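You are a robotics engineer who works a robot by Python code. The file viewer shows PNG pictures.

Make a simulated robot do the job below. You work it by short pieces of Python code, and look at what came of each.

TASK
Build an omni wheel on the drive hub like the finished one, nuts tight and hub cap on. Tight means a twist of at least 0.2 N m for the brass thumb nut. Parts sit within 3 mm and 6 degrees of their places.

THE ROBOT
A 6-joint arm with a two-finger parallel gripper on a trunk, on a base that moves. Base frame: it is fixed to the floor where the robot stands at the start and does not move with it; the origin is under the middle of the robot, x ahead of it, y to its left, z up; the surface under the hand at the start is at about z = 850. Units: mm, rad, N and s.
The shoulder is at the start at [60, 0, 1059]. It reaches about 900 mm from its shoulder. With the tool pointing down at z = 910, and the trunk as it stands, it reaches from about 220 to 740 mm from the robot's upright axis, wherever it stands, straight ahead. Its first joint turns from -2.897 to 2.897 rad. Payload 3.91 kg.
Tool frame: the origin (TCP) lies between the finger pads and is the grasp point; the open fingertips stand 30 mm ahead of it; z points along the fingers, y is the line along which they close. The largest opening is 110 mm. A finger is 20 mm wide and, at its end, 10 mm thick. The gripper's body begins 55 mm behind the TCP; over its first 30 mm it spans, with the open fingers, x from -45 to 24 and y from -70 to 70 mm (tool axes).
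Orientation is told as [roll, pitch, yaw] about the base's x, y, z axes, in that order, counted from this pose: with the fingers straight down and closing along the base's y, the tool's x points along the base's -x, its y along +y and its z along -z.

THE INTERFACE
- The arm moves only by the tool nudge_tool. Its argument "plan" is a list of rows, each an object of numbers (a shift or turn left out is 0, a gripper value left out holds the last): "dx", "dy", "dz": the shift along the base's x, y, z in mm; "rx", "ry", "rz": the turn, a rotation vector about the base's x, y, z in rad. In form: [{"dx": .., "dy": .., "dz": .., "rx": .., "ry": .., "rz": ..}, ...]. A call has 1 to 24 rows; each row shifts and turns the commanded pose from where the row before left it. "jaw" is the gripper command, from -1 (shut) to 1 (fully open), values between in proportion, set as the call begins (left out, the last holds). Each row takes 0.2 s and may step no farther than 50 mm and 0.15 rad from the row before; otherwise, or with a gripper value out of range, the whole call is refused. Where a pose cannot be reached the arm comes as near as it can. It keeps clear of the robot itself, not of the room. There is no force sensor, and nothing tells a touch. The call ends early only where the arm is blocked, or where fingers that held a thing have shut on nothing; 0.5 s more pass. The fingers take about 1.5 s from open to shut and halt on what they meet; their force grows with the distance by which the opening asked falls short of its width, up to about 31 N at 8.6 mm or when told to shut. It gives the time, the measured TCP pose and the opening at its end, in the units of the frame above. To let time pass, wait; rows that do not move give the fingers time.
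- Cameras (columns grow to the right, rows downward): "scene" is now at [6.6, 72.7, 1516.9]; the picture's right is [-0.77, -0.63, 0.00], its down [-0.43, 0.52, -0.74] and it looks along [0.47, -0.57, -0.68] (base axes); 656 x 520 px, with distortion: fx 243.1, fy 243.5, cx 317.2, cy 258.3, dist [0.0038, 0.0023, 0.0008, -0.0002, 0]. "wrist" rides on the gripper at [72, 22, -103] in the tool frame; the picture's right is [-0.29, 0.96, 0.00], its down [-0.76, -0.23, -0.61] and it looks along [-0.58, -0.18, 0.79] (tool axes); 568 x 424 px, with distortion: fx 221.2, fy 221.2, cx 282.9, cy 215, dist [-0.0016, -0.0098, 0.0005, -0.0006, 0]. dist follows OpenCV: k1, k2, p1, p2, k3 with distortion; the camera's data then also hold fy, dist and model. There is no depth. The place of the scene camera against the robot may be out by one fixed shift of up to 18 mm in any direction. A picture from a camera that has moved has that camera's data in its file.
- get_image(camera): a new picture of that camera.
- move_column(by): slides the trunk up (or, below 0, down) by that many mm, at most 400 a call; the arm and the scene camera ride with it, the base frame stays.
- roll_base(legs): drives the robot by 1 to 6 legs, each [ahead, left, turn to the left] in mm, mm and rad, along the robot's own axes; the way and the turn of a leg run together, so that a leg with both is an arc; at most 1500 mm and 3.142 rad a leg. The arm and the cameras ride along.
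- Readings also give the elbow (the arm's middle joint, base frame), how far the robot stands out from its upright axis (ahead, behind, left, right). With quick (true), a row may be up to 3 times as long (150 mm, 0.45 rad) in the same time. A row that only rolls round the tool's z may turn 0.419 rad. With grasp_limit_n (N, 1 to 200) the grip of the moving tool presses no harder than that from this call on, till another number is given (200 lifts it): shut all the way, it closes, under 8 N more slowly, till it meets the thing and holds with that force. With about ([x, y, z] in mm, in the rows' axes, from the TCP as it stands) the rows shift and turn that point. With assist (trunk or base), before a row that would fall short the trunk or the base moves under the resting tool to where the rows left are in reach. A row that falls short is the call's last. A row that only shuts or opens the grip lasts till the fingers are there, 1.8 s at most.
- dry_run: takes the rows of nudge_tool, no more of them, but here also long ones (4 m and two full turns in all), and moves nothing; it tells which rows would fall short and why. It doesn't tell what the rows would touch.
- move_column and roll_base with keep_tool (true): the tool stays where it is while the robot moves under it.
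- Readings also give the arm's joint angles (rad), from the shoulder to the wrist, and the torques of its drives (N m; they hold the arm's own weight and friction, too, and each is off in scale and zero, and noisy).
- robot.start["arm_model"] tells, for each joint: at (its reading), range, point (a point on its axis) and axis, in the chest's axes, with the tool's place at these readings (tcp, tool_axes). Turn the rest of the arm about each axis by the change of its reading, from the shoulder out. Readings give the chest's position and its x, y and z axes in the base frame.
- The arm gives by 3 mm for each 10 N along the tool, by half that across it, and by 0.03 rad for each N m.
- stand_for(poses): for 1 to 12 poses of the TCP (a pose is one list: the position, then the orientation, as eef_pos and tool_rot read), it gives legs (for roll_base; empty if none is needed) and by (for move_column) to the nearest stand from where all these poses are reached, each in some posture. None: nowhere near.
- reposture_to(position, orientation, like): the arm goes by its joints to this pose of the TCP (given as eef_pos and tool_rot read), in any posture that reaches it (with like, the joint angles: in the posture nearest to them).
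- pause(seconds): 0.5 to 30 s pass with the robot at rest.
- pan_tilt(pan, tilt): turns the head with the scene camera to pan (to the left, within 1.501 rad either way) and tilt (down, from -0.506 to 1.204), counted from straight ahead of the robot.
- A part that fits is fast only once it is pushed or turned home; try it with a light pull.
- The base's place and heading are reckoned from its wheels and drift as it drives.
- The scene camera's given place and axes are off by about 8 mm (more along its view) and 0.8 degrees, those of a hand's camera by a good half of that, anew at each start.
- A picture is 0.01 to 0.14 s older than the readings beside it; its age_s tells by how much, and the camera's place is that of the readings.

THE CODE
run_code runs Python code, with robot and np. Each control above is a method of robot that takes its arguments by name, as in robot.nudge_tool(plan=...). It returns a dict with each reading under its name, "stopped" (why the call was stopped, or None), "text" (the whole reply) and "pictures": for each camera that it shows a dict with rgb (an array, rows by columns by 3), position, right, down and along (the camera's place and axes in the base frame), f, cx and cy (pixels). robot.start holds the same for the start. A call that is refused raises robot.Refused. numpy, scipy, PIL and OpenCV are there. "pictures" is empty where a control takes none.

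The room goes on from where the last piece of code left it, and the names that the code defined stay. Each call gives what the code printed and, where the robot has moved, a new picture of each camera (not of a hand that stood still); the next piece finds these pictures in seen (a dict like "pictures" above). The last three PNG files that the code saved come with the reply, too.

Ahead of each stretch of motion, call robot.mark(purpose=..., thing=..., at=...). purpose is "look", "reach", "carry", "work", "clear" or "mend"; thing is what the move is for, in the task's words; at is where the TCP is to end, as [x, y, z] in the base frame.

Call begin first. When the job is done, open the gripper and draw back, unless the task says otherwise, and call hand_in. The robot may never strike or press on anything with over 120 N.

Request:
begin()

```text
The code runs in /workdir/runs/start0.
time: 0.0
eef_pos: [467.7, -9.0, 1163.5]
tool_rot: [0.001, 0.0, 0.001]
grip_width: 110.2
joint angles: [0.023, 0.283, 0.0, 1.344, 0.0, 1.515, -0.023]
joint torques: [1.54, -11.18, -0.17, -7.01, 0.01, 0.05, 0.23]
elbow: [133.4, -1.9, 1416.9]
trunk travel left (down, up): [-499.0, 91.0]
robot x, y, heading: [-1.5, 2.0, -0.001]
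stands out: [512.0, 296.0, 296.0, 296.0]
chest position: [-0.1, 0.3, 1058.5]
chest axes: [[1.0, 0.0, -0.0005], [0.0, 1.0, -0.0004], [0.0005, 0.0004, 1.0]]
head pan, tilt: [-0.887, 0.742]
at 0 s; pictures: scene, wrist
```

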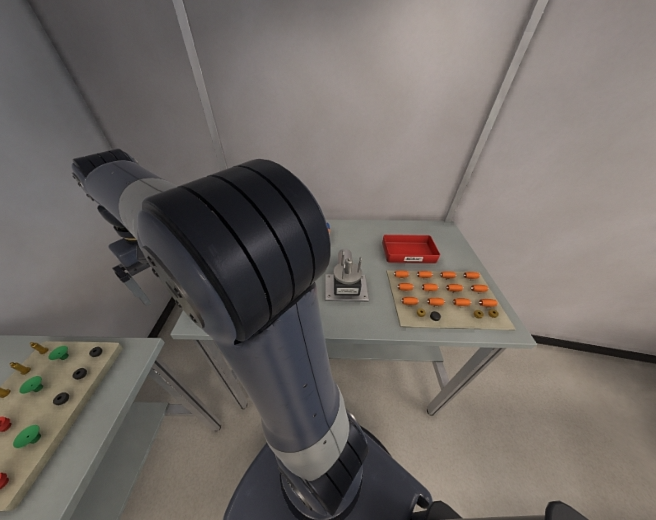

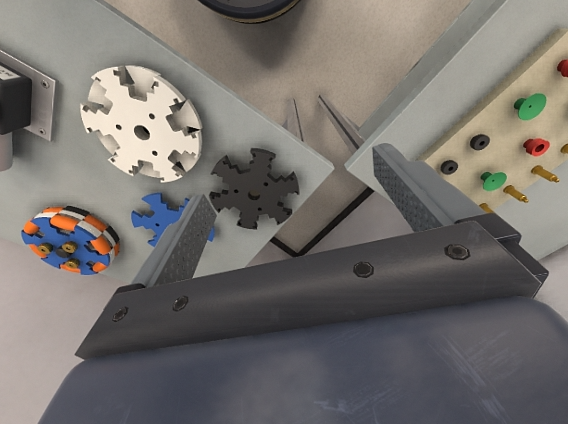

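```python
import cv2, json
from PIL import Image
st=robot.start
for k,v in st.items():
    if k!='pictures': print(k, v)
for c,p in st['pictures'].items():
    print(c,{k:v for k,v in p.items() if k!='rgb'})
def save(name,img,box=None,s=3):
    if box is not None: img=img[box[1]:box[3],box[0]:box[2]]
    im=cv2.resize(img,None,fx=s,fy=s,interpolation=cv2.INTER_CUBIC)
    Image.fromarray(im).save(name)
save('a.png',st['pictures']['scene']['rgb'],(300,200,550,360),5)
save('b.png',st['pictures']['wrist']['rgb'],(0,30,340,300),4)
print([m for m in dir(robot) if not m.startswith('_')])
```

```text
stopped None
text time: 0.0
eef_pos: [467.7, -9.0, 1163.5]
tool_rot: [0.001, 0.0, 0.001]
grip_width: 110.2
joint angles: [0.023, 0.283, 0.0, 1.344, 0.0, 1.515, -0.023]
joint torques: [1.54, -11.18, -0.17, -7.01, 0.01, 0.05, 0.23]
elbow: [133.4, -1.9, 1416.9]
trunk travel left (down, up): [-499.0, 91.0]
robot x, y, heading: [-1.5, 2.0, -0.001]
stands out: [512.0, 296.0, 296.0, 296.0]
chest position: [-0.1, 0.3, 1058.5]
chest axes: [[1.0, 0.0, -0.0005], [0.0, 1.0, -0.0004], [0.0005, 0.0004, 1.0]]
head pan, tilt: [-0.887, 0.742]
time 0.0
eef_pos [467.7, -9.0, 1163.5]
tool_rot [0.001, 0.0, 0.001]
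grip_width 110.2
joint angles [0.023, 0.283, 0.0, 1.344, 0.0, 1.515, -0.023]
joint torques [1.54, -11.18, -0.17, -7.01, 0.01, 0.05, 0.23]
elbow [133.4, -1.9, 1416.9]
trunk travel left (down, up) [-499.0, 91.0]
robot x, y, heading [-1.5, 2.0, -0.001]
stands out [512.0, 296.0, 296.0, 296.0]
chest position [-0.1, 0.3, 1058.5]
chest axes [[1.0, 0.0, -0.0005], [0.0, 1.0, -0.0004], [0.0005, 0.0004, 1.0]]
head pan, tilt [-0.887, 0.742]
arm_model {'at': [0.02251, 0.28239, 0.0, 1.34373, 0.0, 1.51564, -0.02251], 'range': [[-2.86234, 2.86234], [-1.46608, 2.05949], [0.0, 0.0], [0.03491, 2.6529], [-2.86234, 2.86234], [-2.00713, 2.00713], [-3.00197, 3.00197]], 'point': [[59.6, -0.4, -165.4], [59.5, -0.4, 0.2], [89.8, -1.2, 105.1], [131.9, -2.2, 358.2], [237.6, -4.6, 322.3], [465.7, -9.7, 309.8], [465.7, -9.7, 239.8]], 'axis': [[0.0005, 0.0004, -1.0], [0.0226, 0.9997, 0.0004], [0.0, 0.0, 0.0], [0.0226, 0.9997, 0.0004], [0.9982, -0.0225, -0.0548], [0.0226, 0.9997, 0.0004], [0.0004, 0.0004, -1.0]], 'slides': [False, False, False, False, False, False, False], 'tcp': [465.7, -9.7, 104.8], 'tool_axes': [[-1.0, 0.0, -0.0004], [0.0, 1.0, 0.0004], [0.0004, 0.0004, -1.0]]}
scene {'position': array([   6.6,   72.7, 1516.9]), 'right': array([-7.748e-01, -6.322e-01,  6.000e-04]), 'down': array([-0.4277,  0.5235, -0.737 ]), 'along': array([ 0.4655, -0.5713, -0.6759]), 'f': 243.1, 'cx': 317.2, 'cy': 258.3, 'fy': 243.5, 'dist': array([ 0.0038,  0.0023,  0.0008, -0.0002,  0.    ]), 'model': 'radial', 'age_s': 0.042}
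wrist {'position': array([ 394.8,   13.6, 1267.5]), 'right': array([2.910e-01, 9.567e-01, 8.000e-04]), 'down': array([ 0.7595, -0.2315,  0.6078]), 'along': array([ 0.5817, -0.1763, -0.7941]), 'f': 221.2, 'cx': 282.9, 'cy': 215.0, 'fy': 221.2, 'dist': array([-0.0016, -0.0098,  0.0005, -0.0006,  0.    ]), 'model': 'radial', 'age_s': 0.032}
['Refused', 'start']
at 0 s; pictures: a.png, b.png
```

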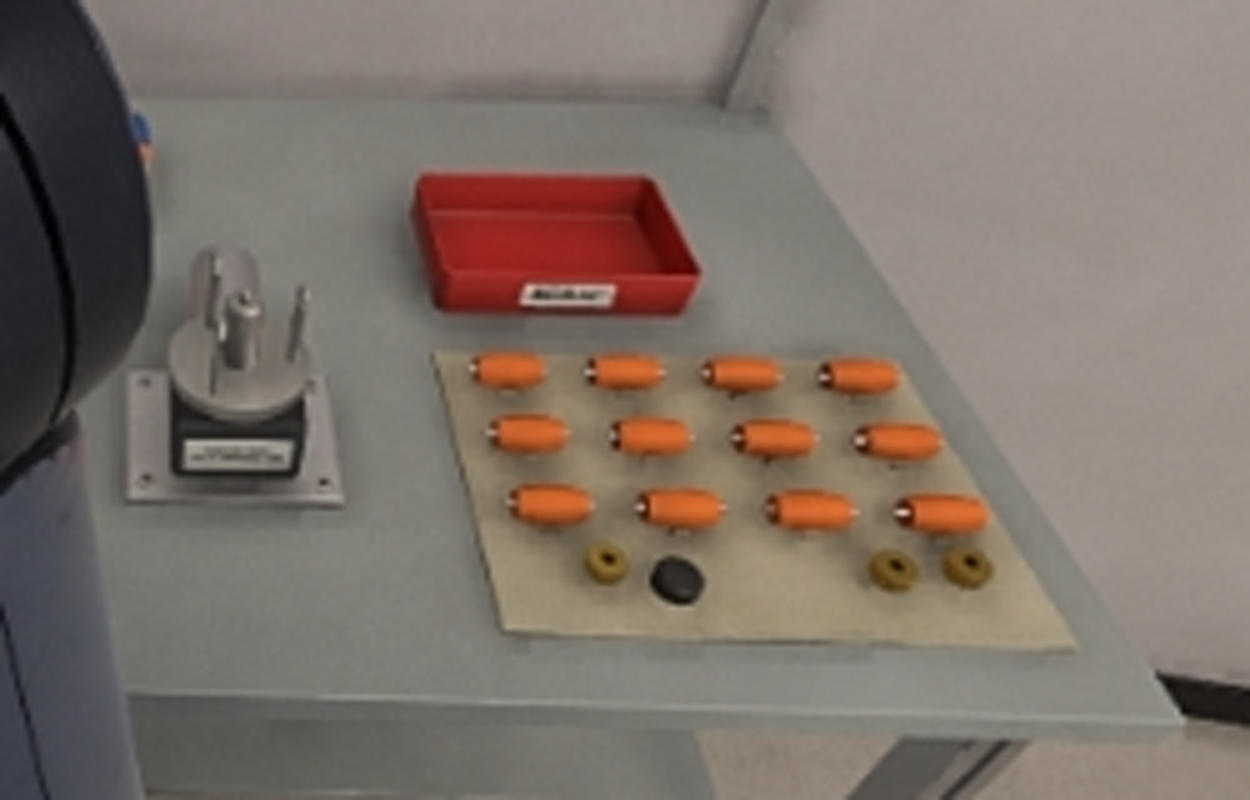

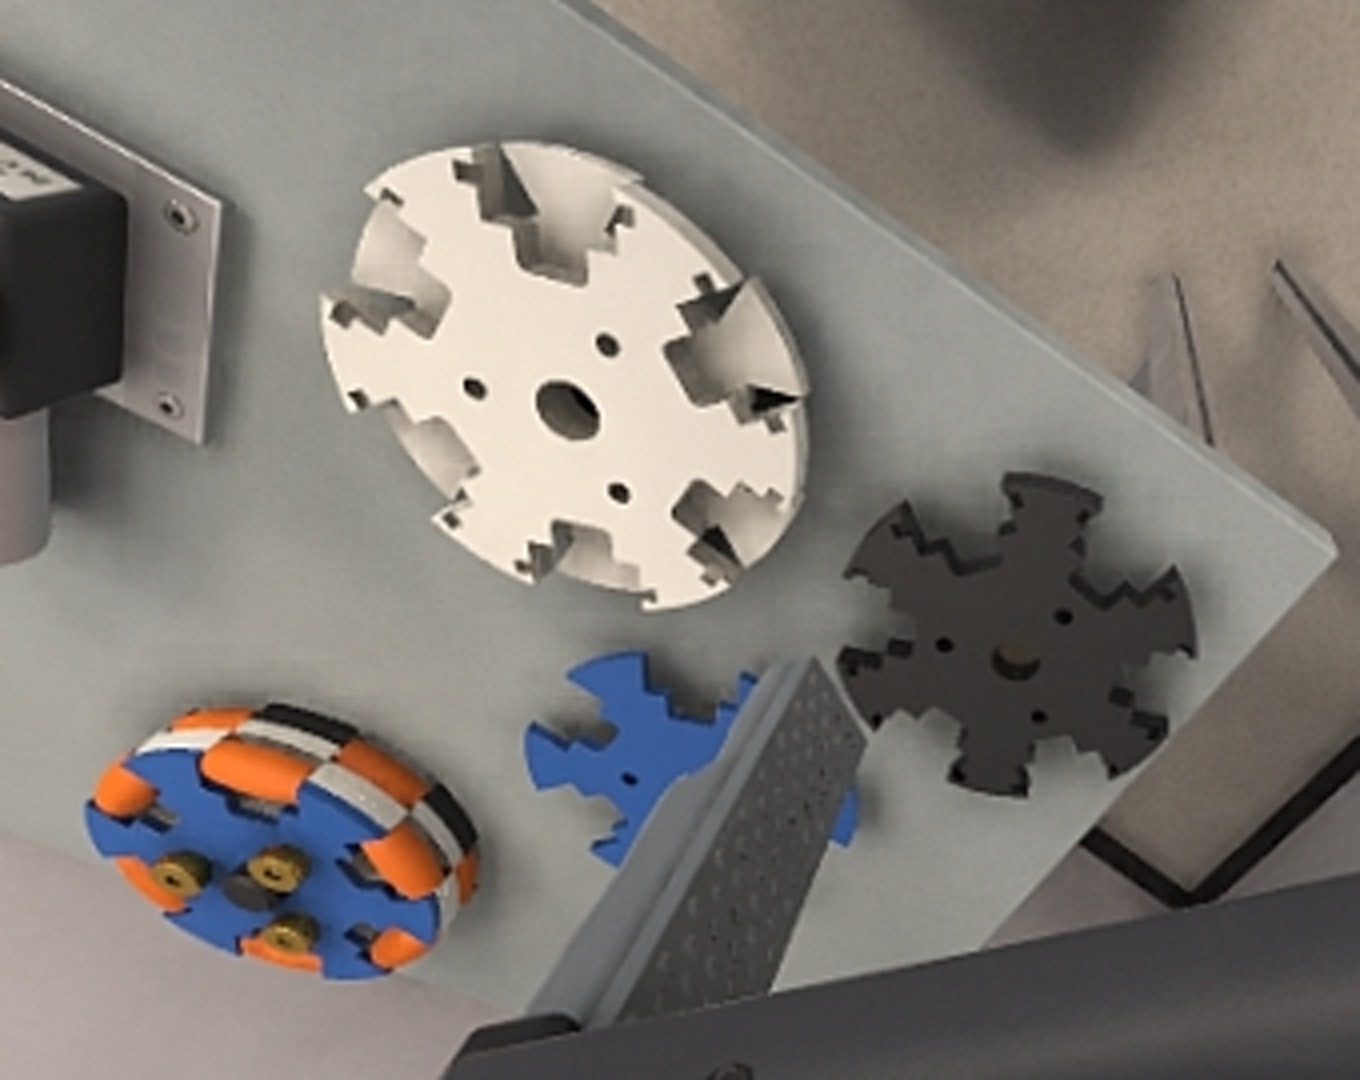

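```python
from scipy.spatial.transform import Rotation as Rot
from scipy.optimize import least_squares
np.set_printoptions(precision=3,suppress=True,linewidth=160)
def K(p): return np.array([[p['f'],0,p['cx']],[0,p.get('fy',p['f']),p['cy']],[0,0,1.]])
def CR(p): return np.array([p['right'],p['down'],p['along']]).T
def ray(p,u,v):
    n=cv2.undistortPoints(np.array([[[u,v]]],float),K(p),np.array(p['dist']))[0,0]
    d=CR(p)@np.array([n[0],n[1],1]); return d/np.linalg.norm(d)
def onz(p,u,v,z):
    d=ray(p,u,v); o=np.array(p['position']); return o+d*(z-o[2])/d[2]
def proj(p,X):
    X=np.atleast_2d(np.array(X,float)); c=(X-p['position'])@CR(p)
    x=c[:,0]/c[:,2]; y=c[:,1]/c[:,2]; k1,k2,p1,p2,k3=p['dist']; r2=x*x+y*y
    g=1+k1*r2+k2*r2*r2
    xd=x*g+2*p1*x*y+p2*(r2+2*x*x); yd=y*g+p1*(r2+2*y*y)+2*p2*x*y
    return np.stack([p['f']*xd+p['cx'],p['fy']*yd+p['cy']],1)
def grab(cam,n=6):
    ims=[]
    for i in range(n):
        r=robot.get_image(camera=cam); p=r['pictures'][cam]; ims.append(p['rgb'].astype(float))
    p=dict(p); p['rgb']=np.clip(np.mean(ims,0)+.5,0,255).astype(np.uint8); p['r']={k:v for k,v in r.items() if k!='pictures'}
    return p
S0=grab('scene'); W0=grab('wrist')
print(S0['r']['text'])
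for n,(u,v) in dict(tc1=(536,345),tc2=(171,334),tc3=(454,222),hubplate1=(325,300),hubplate2=(369,301),hubplate3=(365,274),mat1=(386,270),mat2=(400,326),mat3=(515,329),mat4=(480,271)).items(): print(n,onz(S0,u,v,850))
for n,(u,v) in dict(tc=(333,167),hubplate1=(55,80),hubplate=(51,141),white=(142,132),black=(254,195),blue=(173,222),fin=(63,252)).items(): print(n,onz(W0,u,v,850),onz(W0,u,v,890))
def ortho(p,c,ax,w,h,z,s=2):
    # top view, ax: angle of picture right
    e1=np.array([np.cos(ax),np.sin(ax),0]); e2=np.array([np.sin(ax),-np.cos(ax),0])
    jj,ii=np.meshgrid(np.arange(int(w*s)),np.arange(int(h*s)))
    X=np.array([c[0],c[1],z])+((jj.ravel()/s-w/2)[:,None]*e1+(ii.ravel()/s-h/2)[:,None]*e2)
    uv=proj(p,X).astype(np.float32)
    return cv2.remap(p['rgb'],uv[:,0].reshape(ii.shape),uv[:,1].reshape(ii.shape),cv2.INTER_CUBIC)
save('a.png',S0['rgb'],(315,235,385,310),14)
save('b.png',W0['rgb'],(10,190,130,290),10)
save('c.png',W0['rgb'],(200,140,310,240),10)
```

```text
taken
tc1 [-263.618 -605.957  850.   ]
tc2 [594.725  50.44  850.   ]
tc3 [  117.106 -1112.05    850.   ]
hubplate1 [ 312.131 -344.702  850.   ]
hubplate2 [ 193.468 -436.218  850.   ]
hubplate3 [ 269.96  -537.579  850.   ]
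mat1 [ 218.33  -607.313  850.   ]
mat2 [  69.601 -413.014  850.   ]
mat3 [-208.025 -627.625  850.   ]
mat4 [ -63.043 -830.86   850.   ]
tc [612.449  54.58  850.   ] [591.596  50.654 890.   ]
hubplate1 [ 323.522 -355.909  850.   ] [ 330.351 -320.507  890.   ]
hubplate [ 400.201 -451.529  850.   ] [ 399.684 -406.966  890.   ]
white [ 439.506 -272.011  850.   ] [ 435.223 -244.647  890.   ]
black [ 628.341 -124.233  850.   ] [ 605.966 -111.028  890.   ]
blue [ 643.071 -341.234  850.   ] [ 619.285 -307.238  890.   ]
fin [ 646.503 -695.583  850.   ] [ 622.387 -627.637  890.   ]
at 0 s; pictures: a.png, b.png, c.png
```

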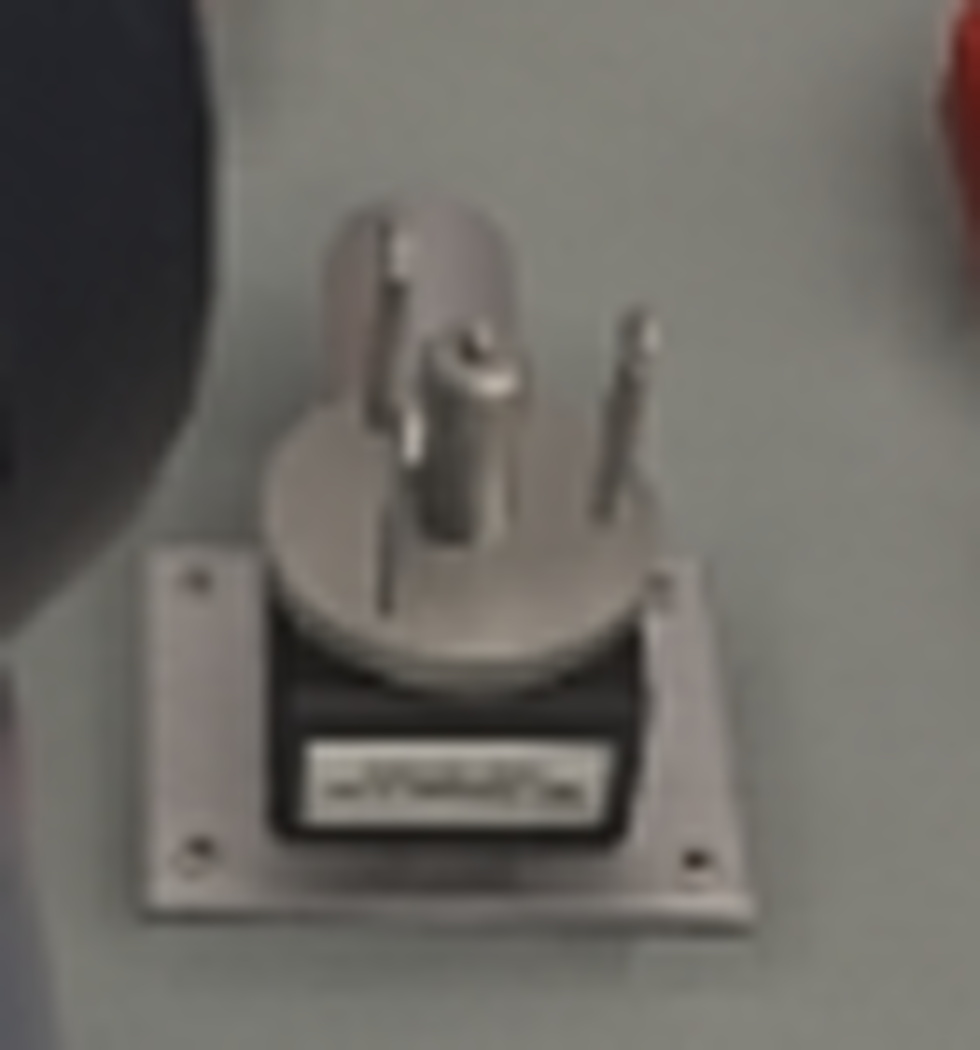

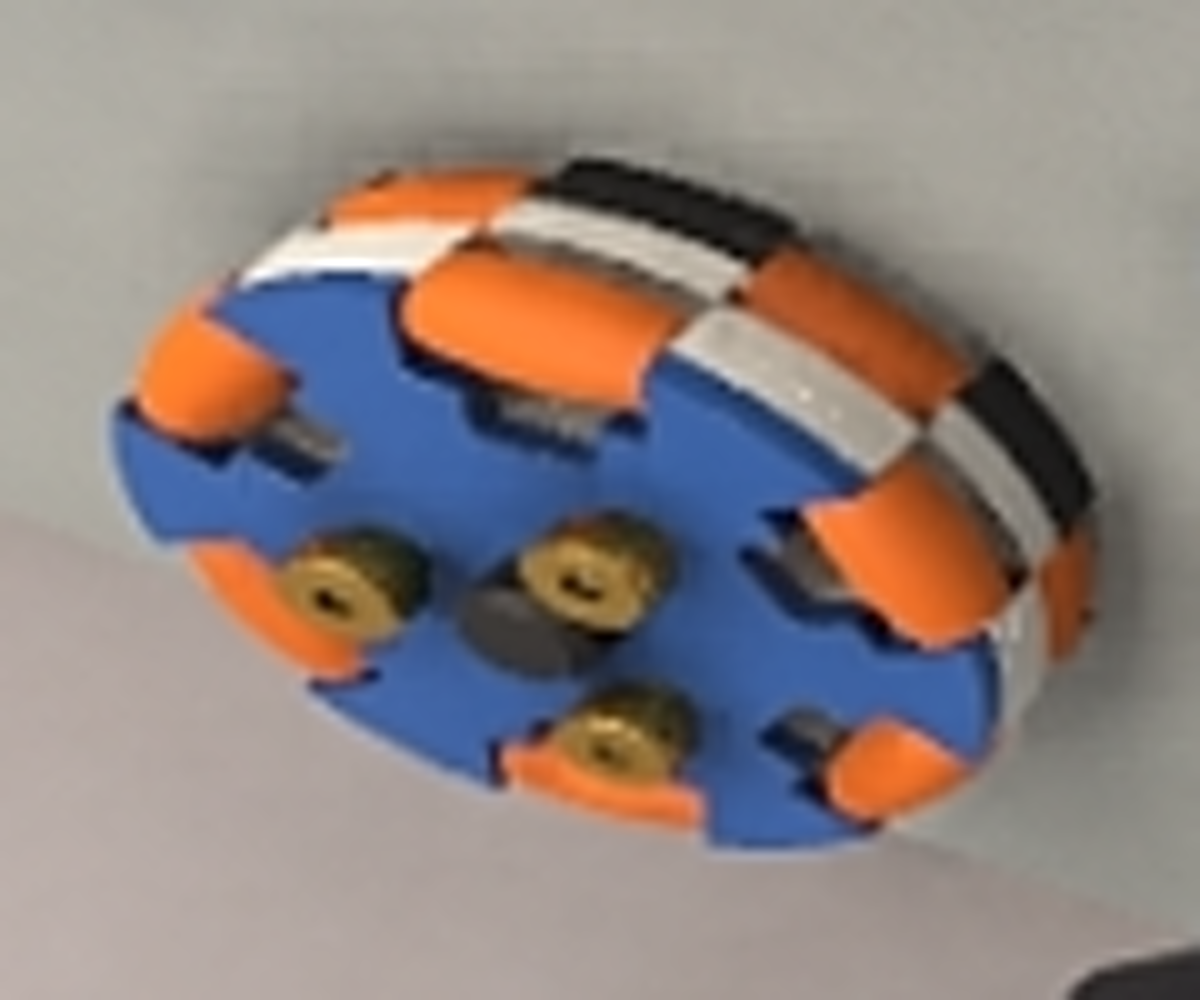

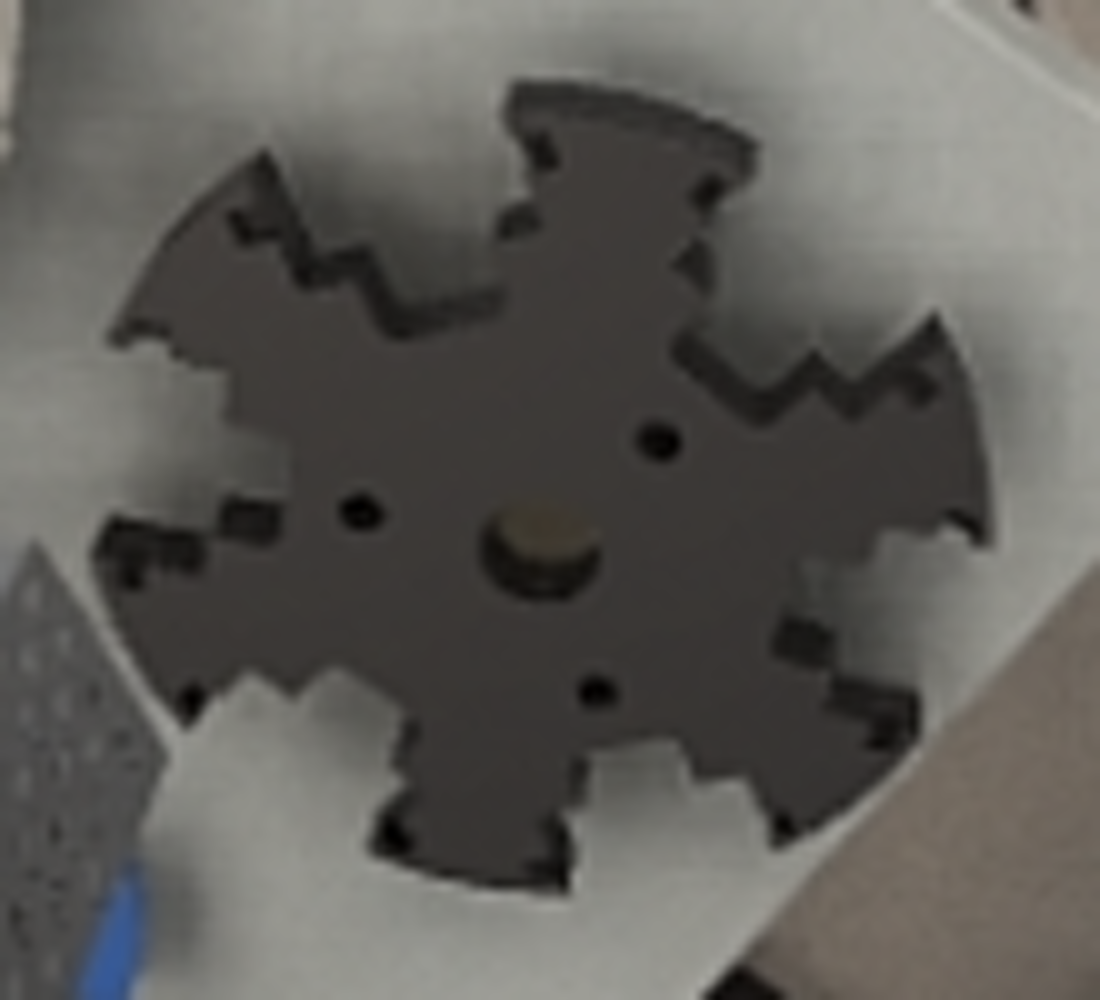

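```python
def tri(obs):
    A=np.zeros((3,3));b=np.zeros(3);L=[]
    for p,u,v in obs:
        d=ray(p,u,v);o=np.array(p['position']);M=np.eye(3)-np.outer(d,d);A+=M;b+=M@o;L.append((M,o))
    X=np.linalg.solve(A,b); return X,[float(np.linalg.norm(M@(X-o))) for M,o in L]
print(tri([(S0,171,334),(W0,333.5,167)]))
print(tri([(S0,325,299.3),(W0,55,80)]))
print(tri([(S0,325,273.7),(W0,50,140.5)]))
Image.fromarray(ortho(W0,(520,-230),0,440,440,890,2.5)).save('a.png')
Image.fromarray(ortho(S0,(150,-550),-0.919-np.pi/2,800,500,850,1.7)).save('b.png')
save('c.png',W0['rgb'],(70,55,215,195),8)
```

```text
(array([628.248,  54.063, 815.443]), [5.339700797221012, 5.339700797221031])
(array([ 320.998, -358.222,  840.624]), [4.701405331313384, 4.701405331313467])
(array([ 397.009, -455.008,  841.635]), [4.975963714891961, 4.975963714892011])
at 0 s; pictures: a.png, b.png, c.png
```

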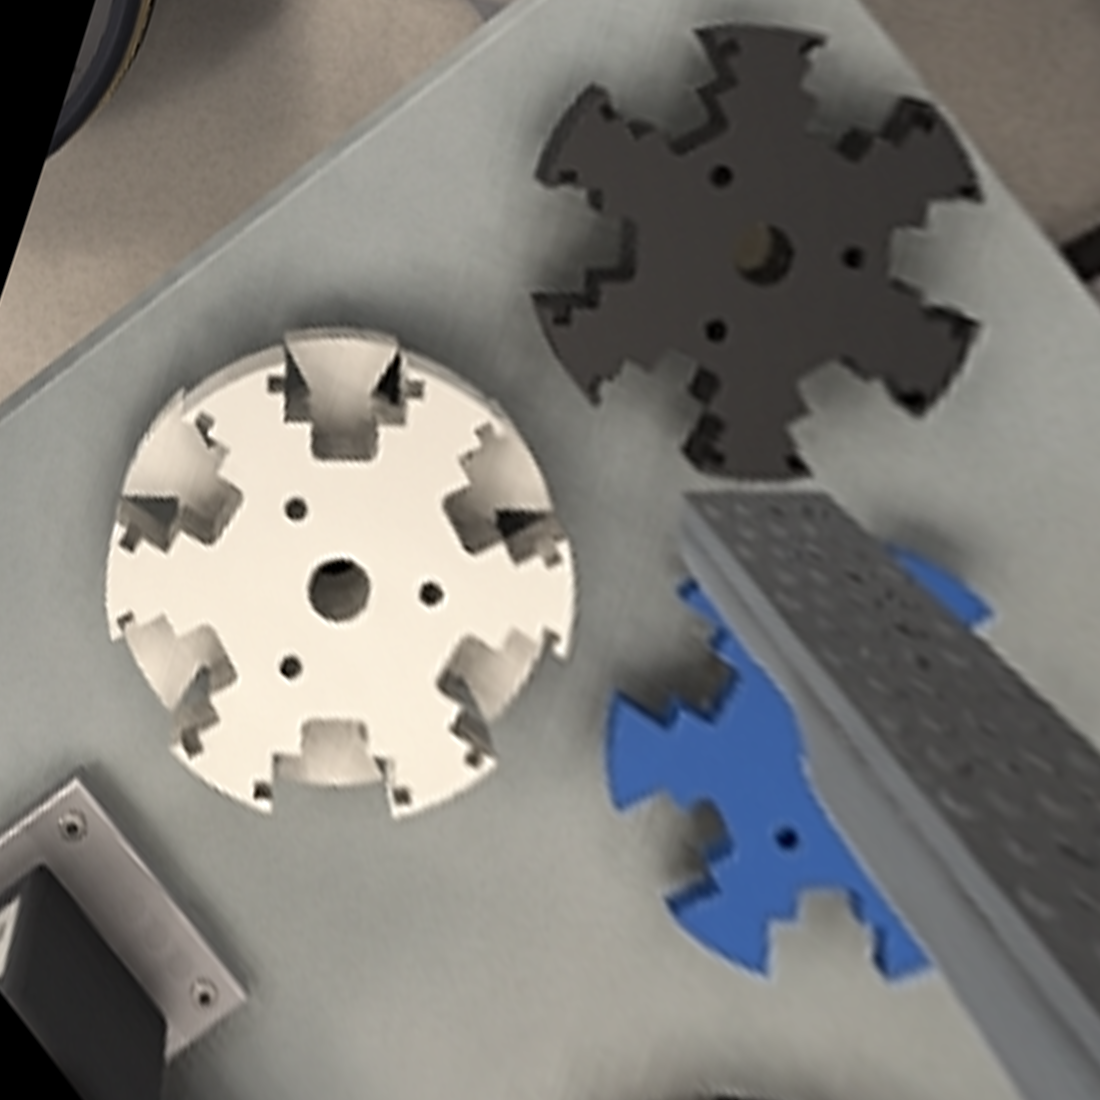

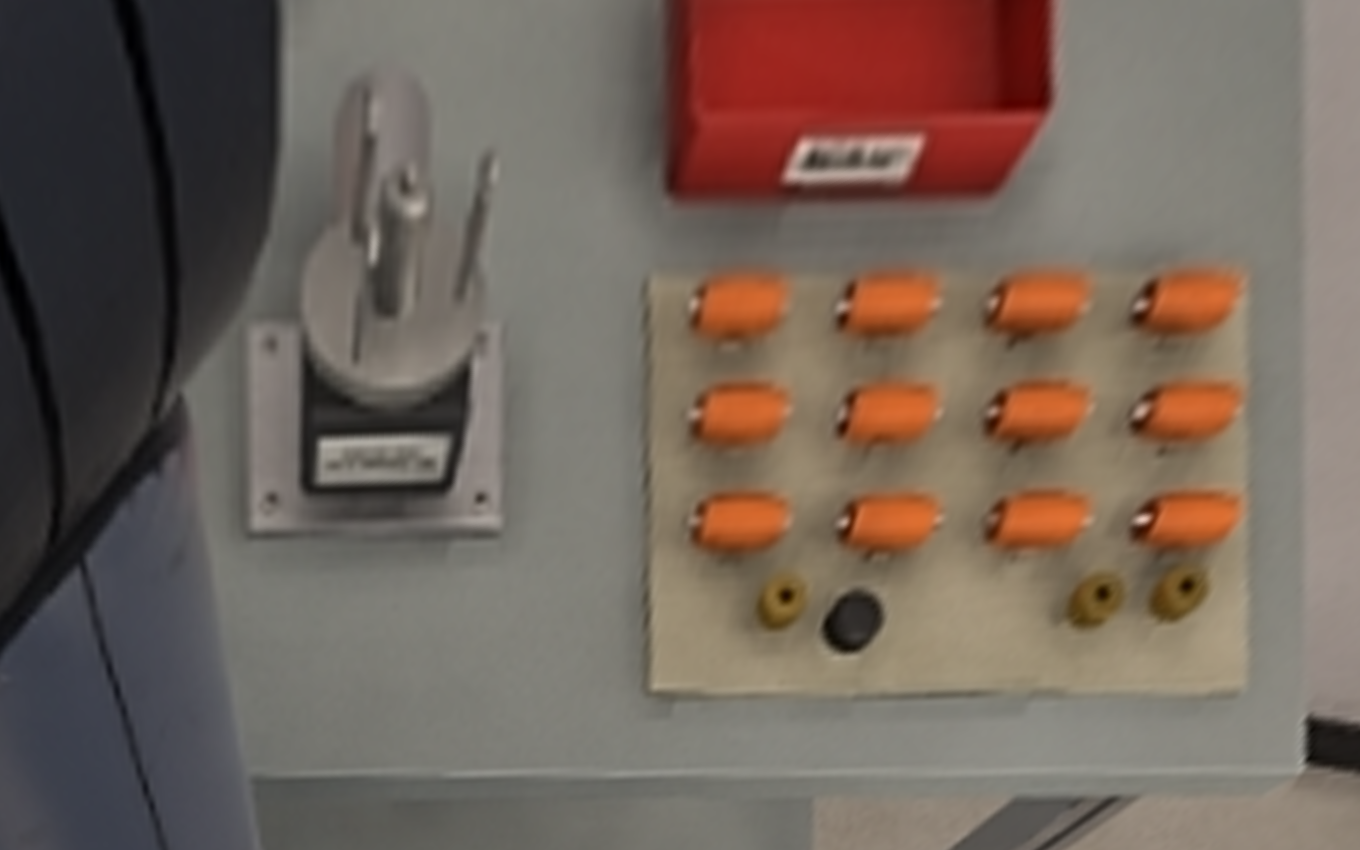

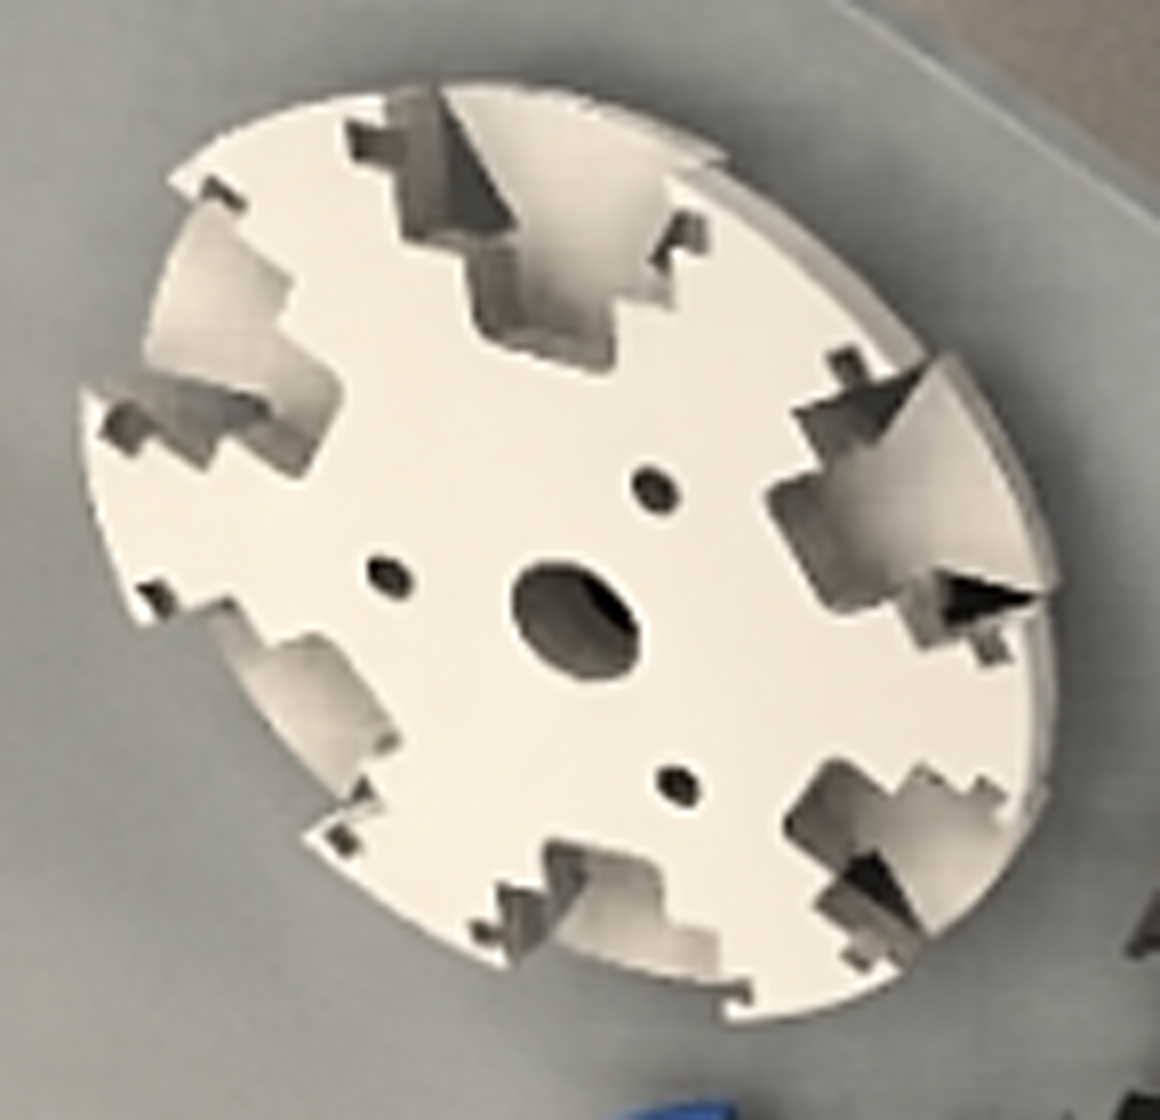

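```python
H0=-0.919
n_=np.array([np.cos(H0),np.sin(H0),0]); t_=np.array([-np.sin(H0),np.cos(H0),0])
def ab(X): return np.array([X@n_,X@t_,X[2]])
print('legs',[ab(onz(S0,u,v,0)) for u,v in [(430,414),(445,386),(244,407)]])
for z in (150,200,250,300): print('shelf',z,ab(onz(S0,443,360,z)),ab(onz(S0,332,358,z)))
print('other table',[ab(onz(S0,u,v,850)) for u,v in [(164,339),(65,519)]], ab(onz(S0,218,430,0)))
print('table',[ab(onz(S0,u,v,850)) for u,v in [(536,344),(171,334),(454,222)]])
rp=[(402,274),(425,274),(448,275),(472,275),(406,287),(430,287),(455,288),(480,288),(410,301),(436,302),(462,302),(488,303)]
for u,v in rp: print(ab(onz(S0,u,v,870)))
for u,v in [(421,312),(435.5,316),(479,314),(493.5,313.5)]: print('n',ab(onz(S0,u,v,865)))
print('hub',ab(onz(S0,348,272,920)))
for n,(u,v) in dict(white=(142,132),black=(254,195),blue=(173,222),fin=(63,252)).items(): print(n,ab(onz(W0,u,v,880)),ab(onz(W0,u,v,900)))
save('a.png',S0['rgb'],(130,320,656,520),3)
```

```text
legs [array([ 372.533, -550.706,    0.   ]), array([ 519.528, -682.987,   -0.   ]), array([372.26 , 467.176,   0.   ])]
shelf 150 [ 603.201 -648.883  150.   ] [593.026 -15.657 150.   ]
shelf 200 [ 579.168 -623.343  200.   ] [569.366 -13.279 200.   ]
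shelf 250 [ 555.136 -597.802  250.   ] [545.706 -10.901 250.   ]
shelf 300 [ 531.104 -572.261  300.   ] [522.046  -8.524 300.   ]
other table [array([303.927, 516.32 , 850.   ]), array([-55.716, 516.93 , 850.   ])] [263.499 575.176   0.   ]
table [array([ 324.994, -579.126,  850.   ]), array([320.67 , 503.401, 850.   ]), array([ 955.112, -581.488,  850.   ])]
[ 576.412 -242.681  870.   ]
[ 579.314 -327.187  870.   ]
[ 577.124 -409.784  870.   ]
[ 580.193 -497.418  870.   ]
[ 513.818 -242.544  870.   ]
[ 516.705 -326.158  870.   ]
[ 515.14  -411.424  870.   ]
[ 518.208 -497.976  870.   ]
[ 453.241 -241.39   870.   ]
[ 452.097 -325.843  870.   ]
[ 455.113 -411.225  870.   ]
[ 454.062 -494.505  870.   ]
n [ 414.416 -267.892  865.   ]
n [ 400.868 -309.276  865.   ]
n [ 413.317 -449.399  865.   ]
n [ 416.901 -496.151  865.   ]
hub [530.972 -37.507 920.   ]
white [464.594 194.295 880.   ] [452.418 200.892 900.   ]
black [461.873 416.834 880.   ] [449.837 411.945 900.   ]
blue [630.285 305.525 880.   ] [609.557 306.381 900.   ]
fin [893.68  108.549 880.   ] [859.357 119.572 900.   ]
at 0 s; pictures: a.png
```

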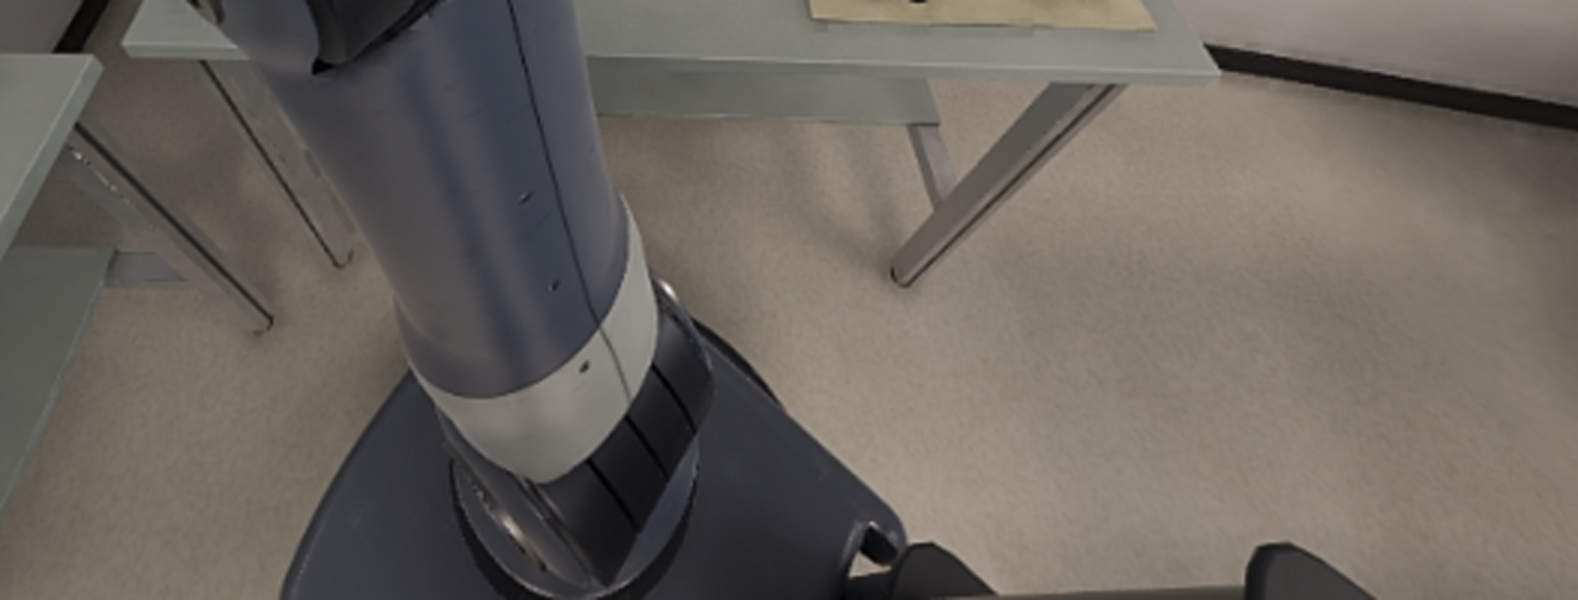

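```python
th=H0
V=np.array([[np.sin(th)/th,-(1-np.cos(th))/th],[(1-np.cos(th))/th,np.sin(th)/th]])
d=(70*n_-45*t_)[:2]
leg=np.linalg.solve(V,d); print(leg)
end=(70+468)*n_-54*t_; end[2]=1163
robot.mark(purpose='reach',thing='wheel parts and drive hub',at=[float(x) for x in end])
r=robot.roll_base(legs=[[float(leg[0]),float(leg[1]),th]]); print(r['text'])
r=robot.pan_tilt(pan=0.0,tilt=0.9); print(r['text'])
S1=grab('scene'); W1=grab('wrist'); W1['r']=r; W0['r']=st
print(W1['position'],S1['position'])
save('a.png',W1['rgb'],None,2.5)
```

```text
[ 44.325 -73.952]
time: 2.8
eef_pos: [283.2, -458.9, 1162.8]
tool_rot: [0.001, 0.002, -0.919]
grip_width: 110.2
joint angles: [0.023, 0.283, 0.0, 1.344, 0.0, 1.517, -0.023]
joint torques: [1.14, -11.3, -0.05, -6.85, -0.09, 0.05, 0.32]
elbow: [84.7, -188.7, 1416.4]
trunk travel left (down, up): [-499.0, 91.0]
robot x, y, heading: [6.6, -78.3, -0.917]
stands out: [512.0, 296.0, 296.0, 296.0]
chest position: [6.7, -82.5, 1058.9]
chest axes: [[0.6067, -0.7949, -0.0004], [0.7949, 0.6067, -0.0005], [0.0006, 0.0, 1.0]]
head pan, tilt: [-0.887, 0.742]
time: 4.4
eef_pos: [283.6, -458.8, 1162.7]
tool_rot: [0.0, 0.002, -0.919]
grip_width: 110.2
joint angles: [0.023, 0.283, 0.0, 1.344, 0.0, 1.517, -0.023]
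joint torques: [1.5, -11.01, 0.21, -7.05, 0.0, 0.04, 0.2]
elbow: [84.7, -188.7, 1416.4]
trunk travel left (down, up): [-499.0, 91.0]
robot x, y, heading: [6.6, -78.3, -0.917]
stands out: [512.0, 296.0, 296.0, 296.0]
chest position: [6.8, -82.5, 1058.9]
chest axes: [[0.6073, -0.7945, -0.0005], [0.7945, 0.6073, -0.0004], [0.0006, -0.0001, 1.0]]
head pan, tilt: [0.0, 0.901]
[ 256.1 -387.5 1268.3] [ 148.7  -16.6 1501.2]
at 4 s; pictures: scene, wrist, a.png
```

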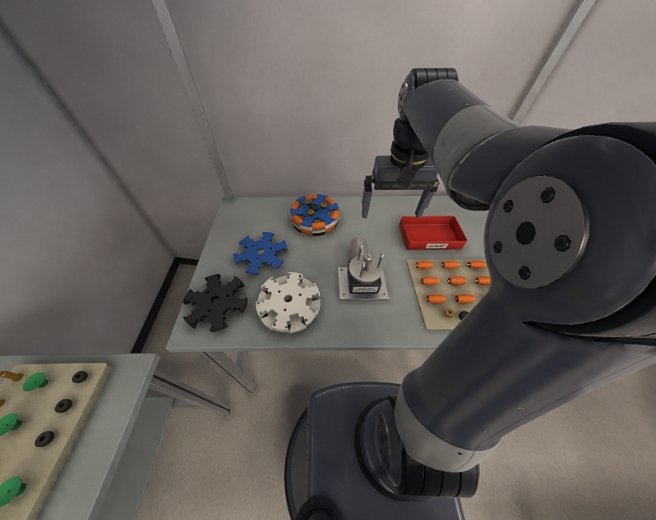

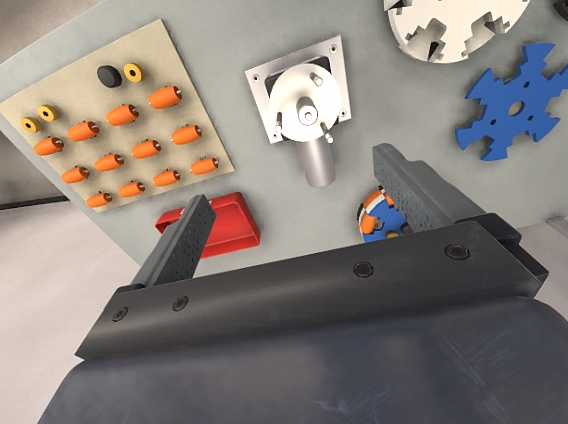

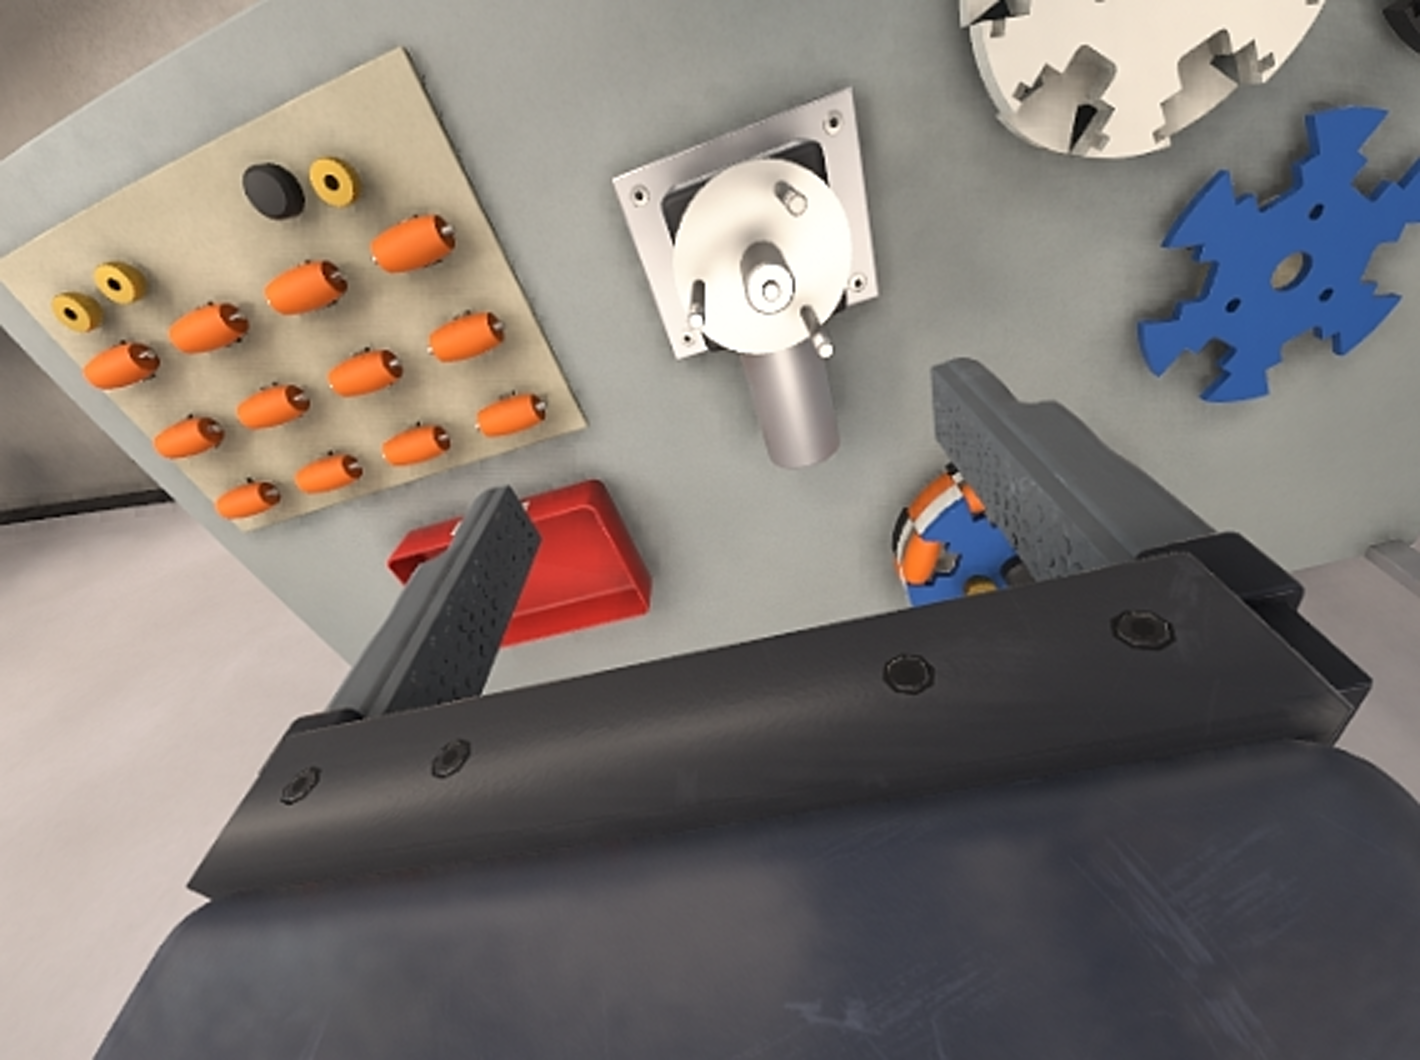

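```python
save('a.png',S1['rgb'],(175,185,400,345),6)
save('b.png',W1['rgb'],(10,50,230,220),6)
save('c.png',W1['rgb'],(240,25,360,155),9)
r=robot.get_image(camera='wrist'); print({k:v for k,v in r.items() if k!='pictures'}); print({k:v for k,v in r['pictures']['wrist'].items() if k!='rgb'})
print({k:v for k,v in seen['wrist'].items() if k!='rgb'})
```

```text
{'stopped': None, 'text': 'taken', 'taken': ''}
{'position': array([ 256.1, -387.5, 1268.3]), 'right': array([ 0.936,  0.351, -0.001]), 'down': array([ 0.279, -0.743,  0.609]), 'along': array([ 0.213, -0.57 , -0.793]), 'f': 221.2, 'cx': 282.9, 'cy': 215.0, 'fy': 221.2, 'dist': array([-0.002, -0.01 ,  0.001, -0.001,  0.   ]), 'model': 'radial', 'age_s': 0.038}
{'position': array([ 256.1, -387.5, 1268.3]), 'right': array([ 0.936,  0.351, -0.001]), 'down': array([ 0.279, -0.743,  0.609]), 'along': array([ 0.213, -0.57 , -0.793]), 'f': 221.2, 'cx': 282.9, 'cy': 215.0, 'fy': 221.2, 'dist': array([-0.002, -0.01 ,  0.001, -0.001,  0.   ]), 'model': 'radial', 'age_s': 0.038}
at 4 s; pictures: a.png, b.png, c.png
```

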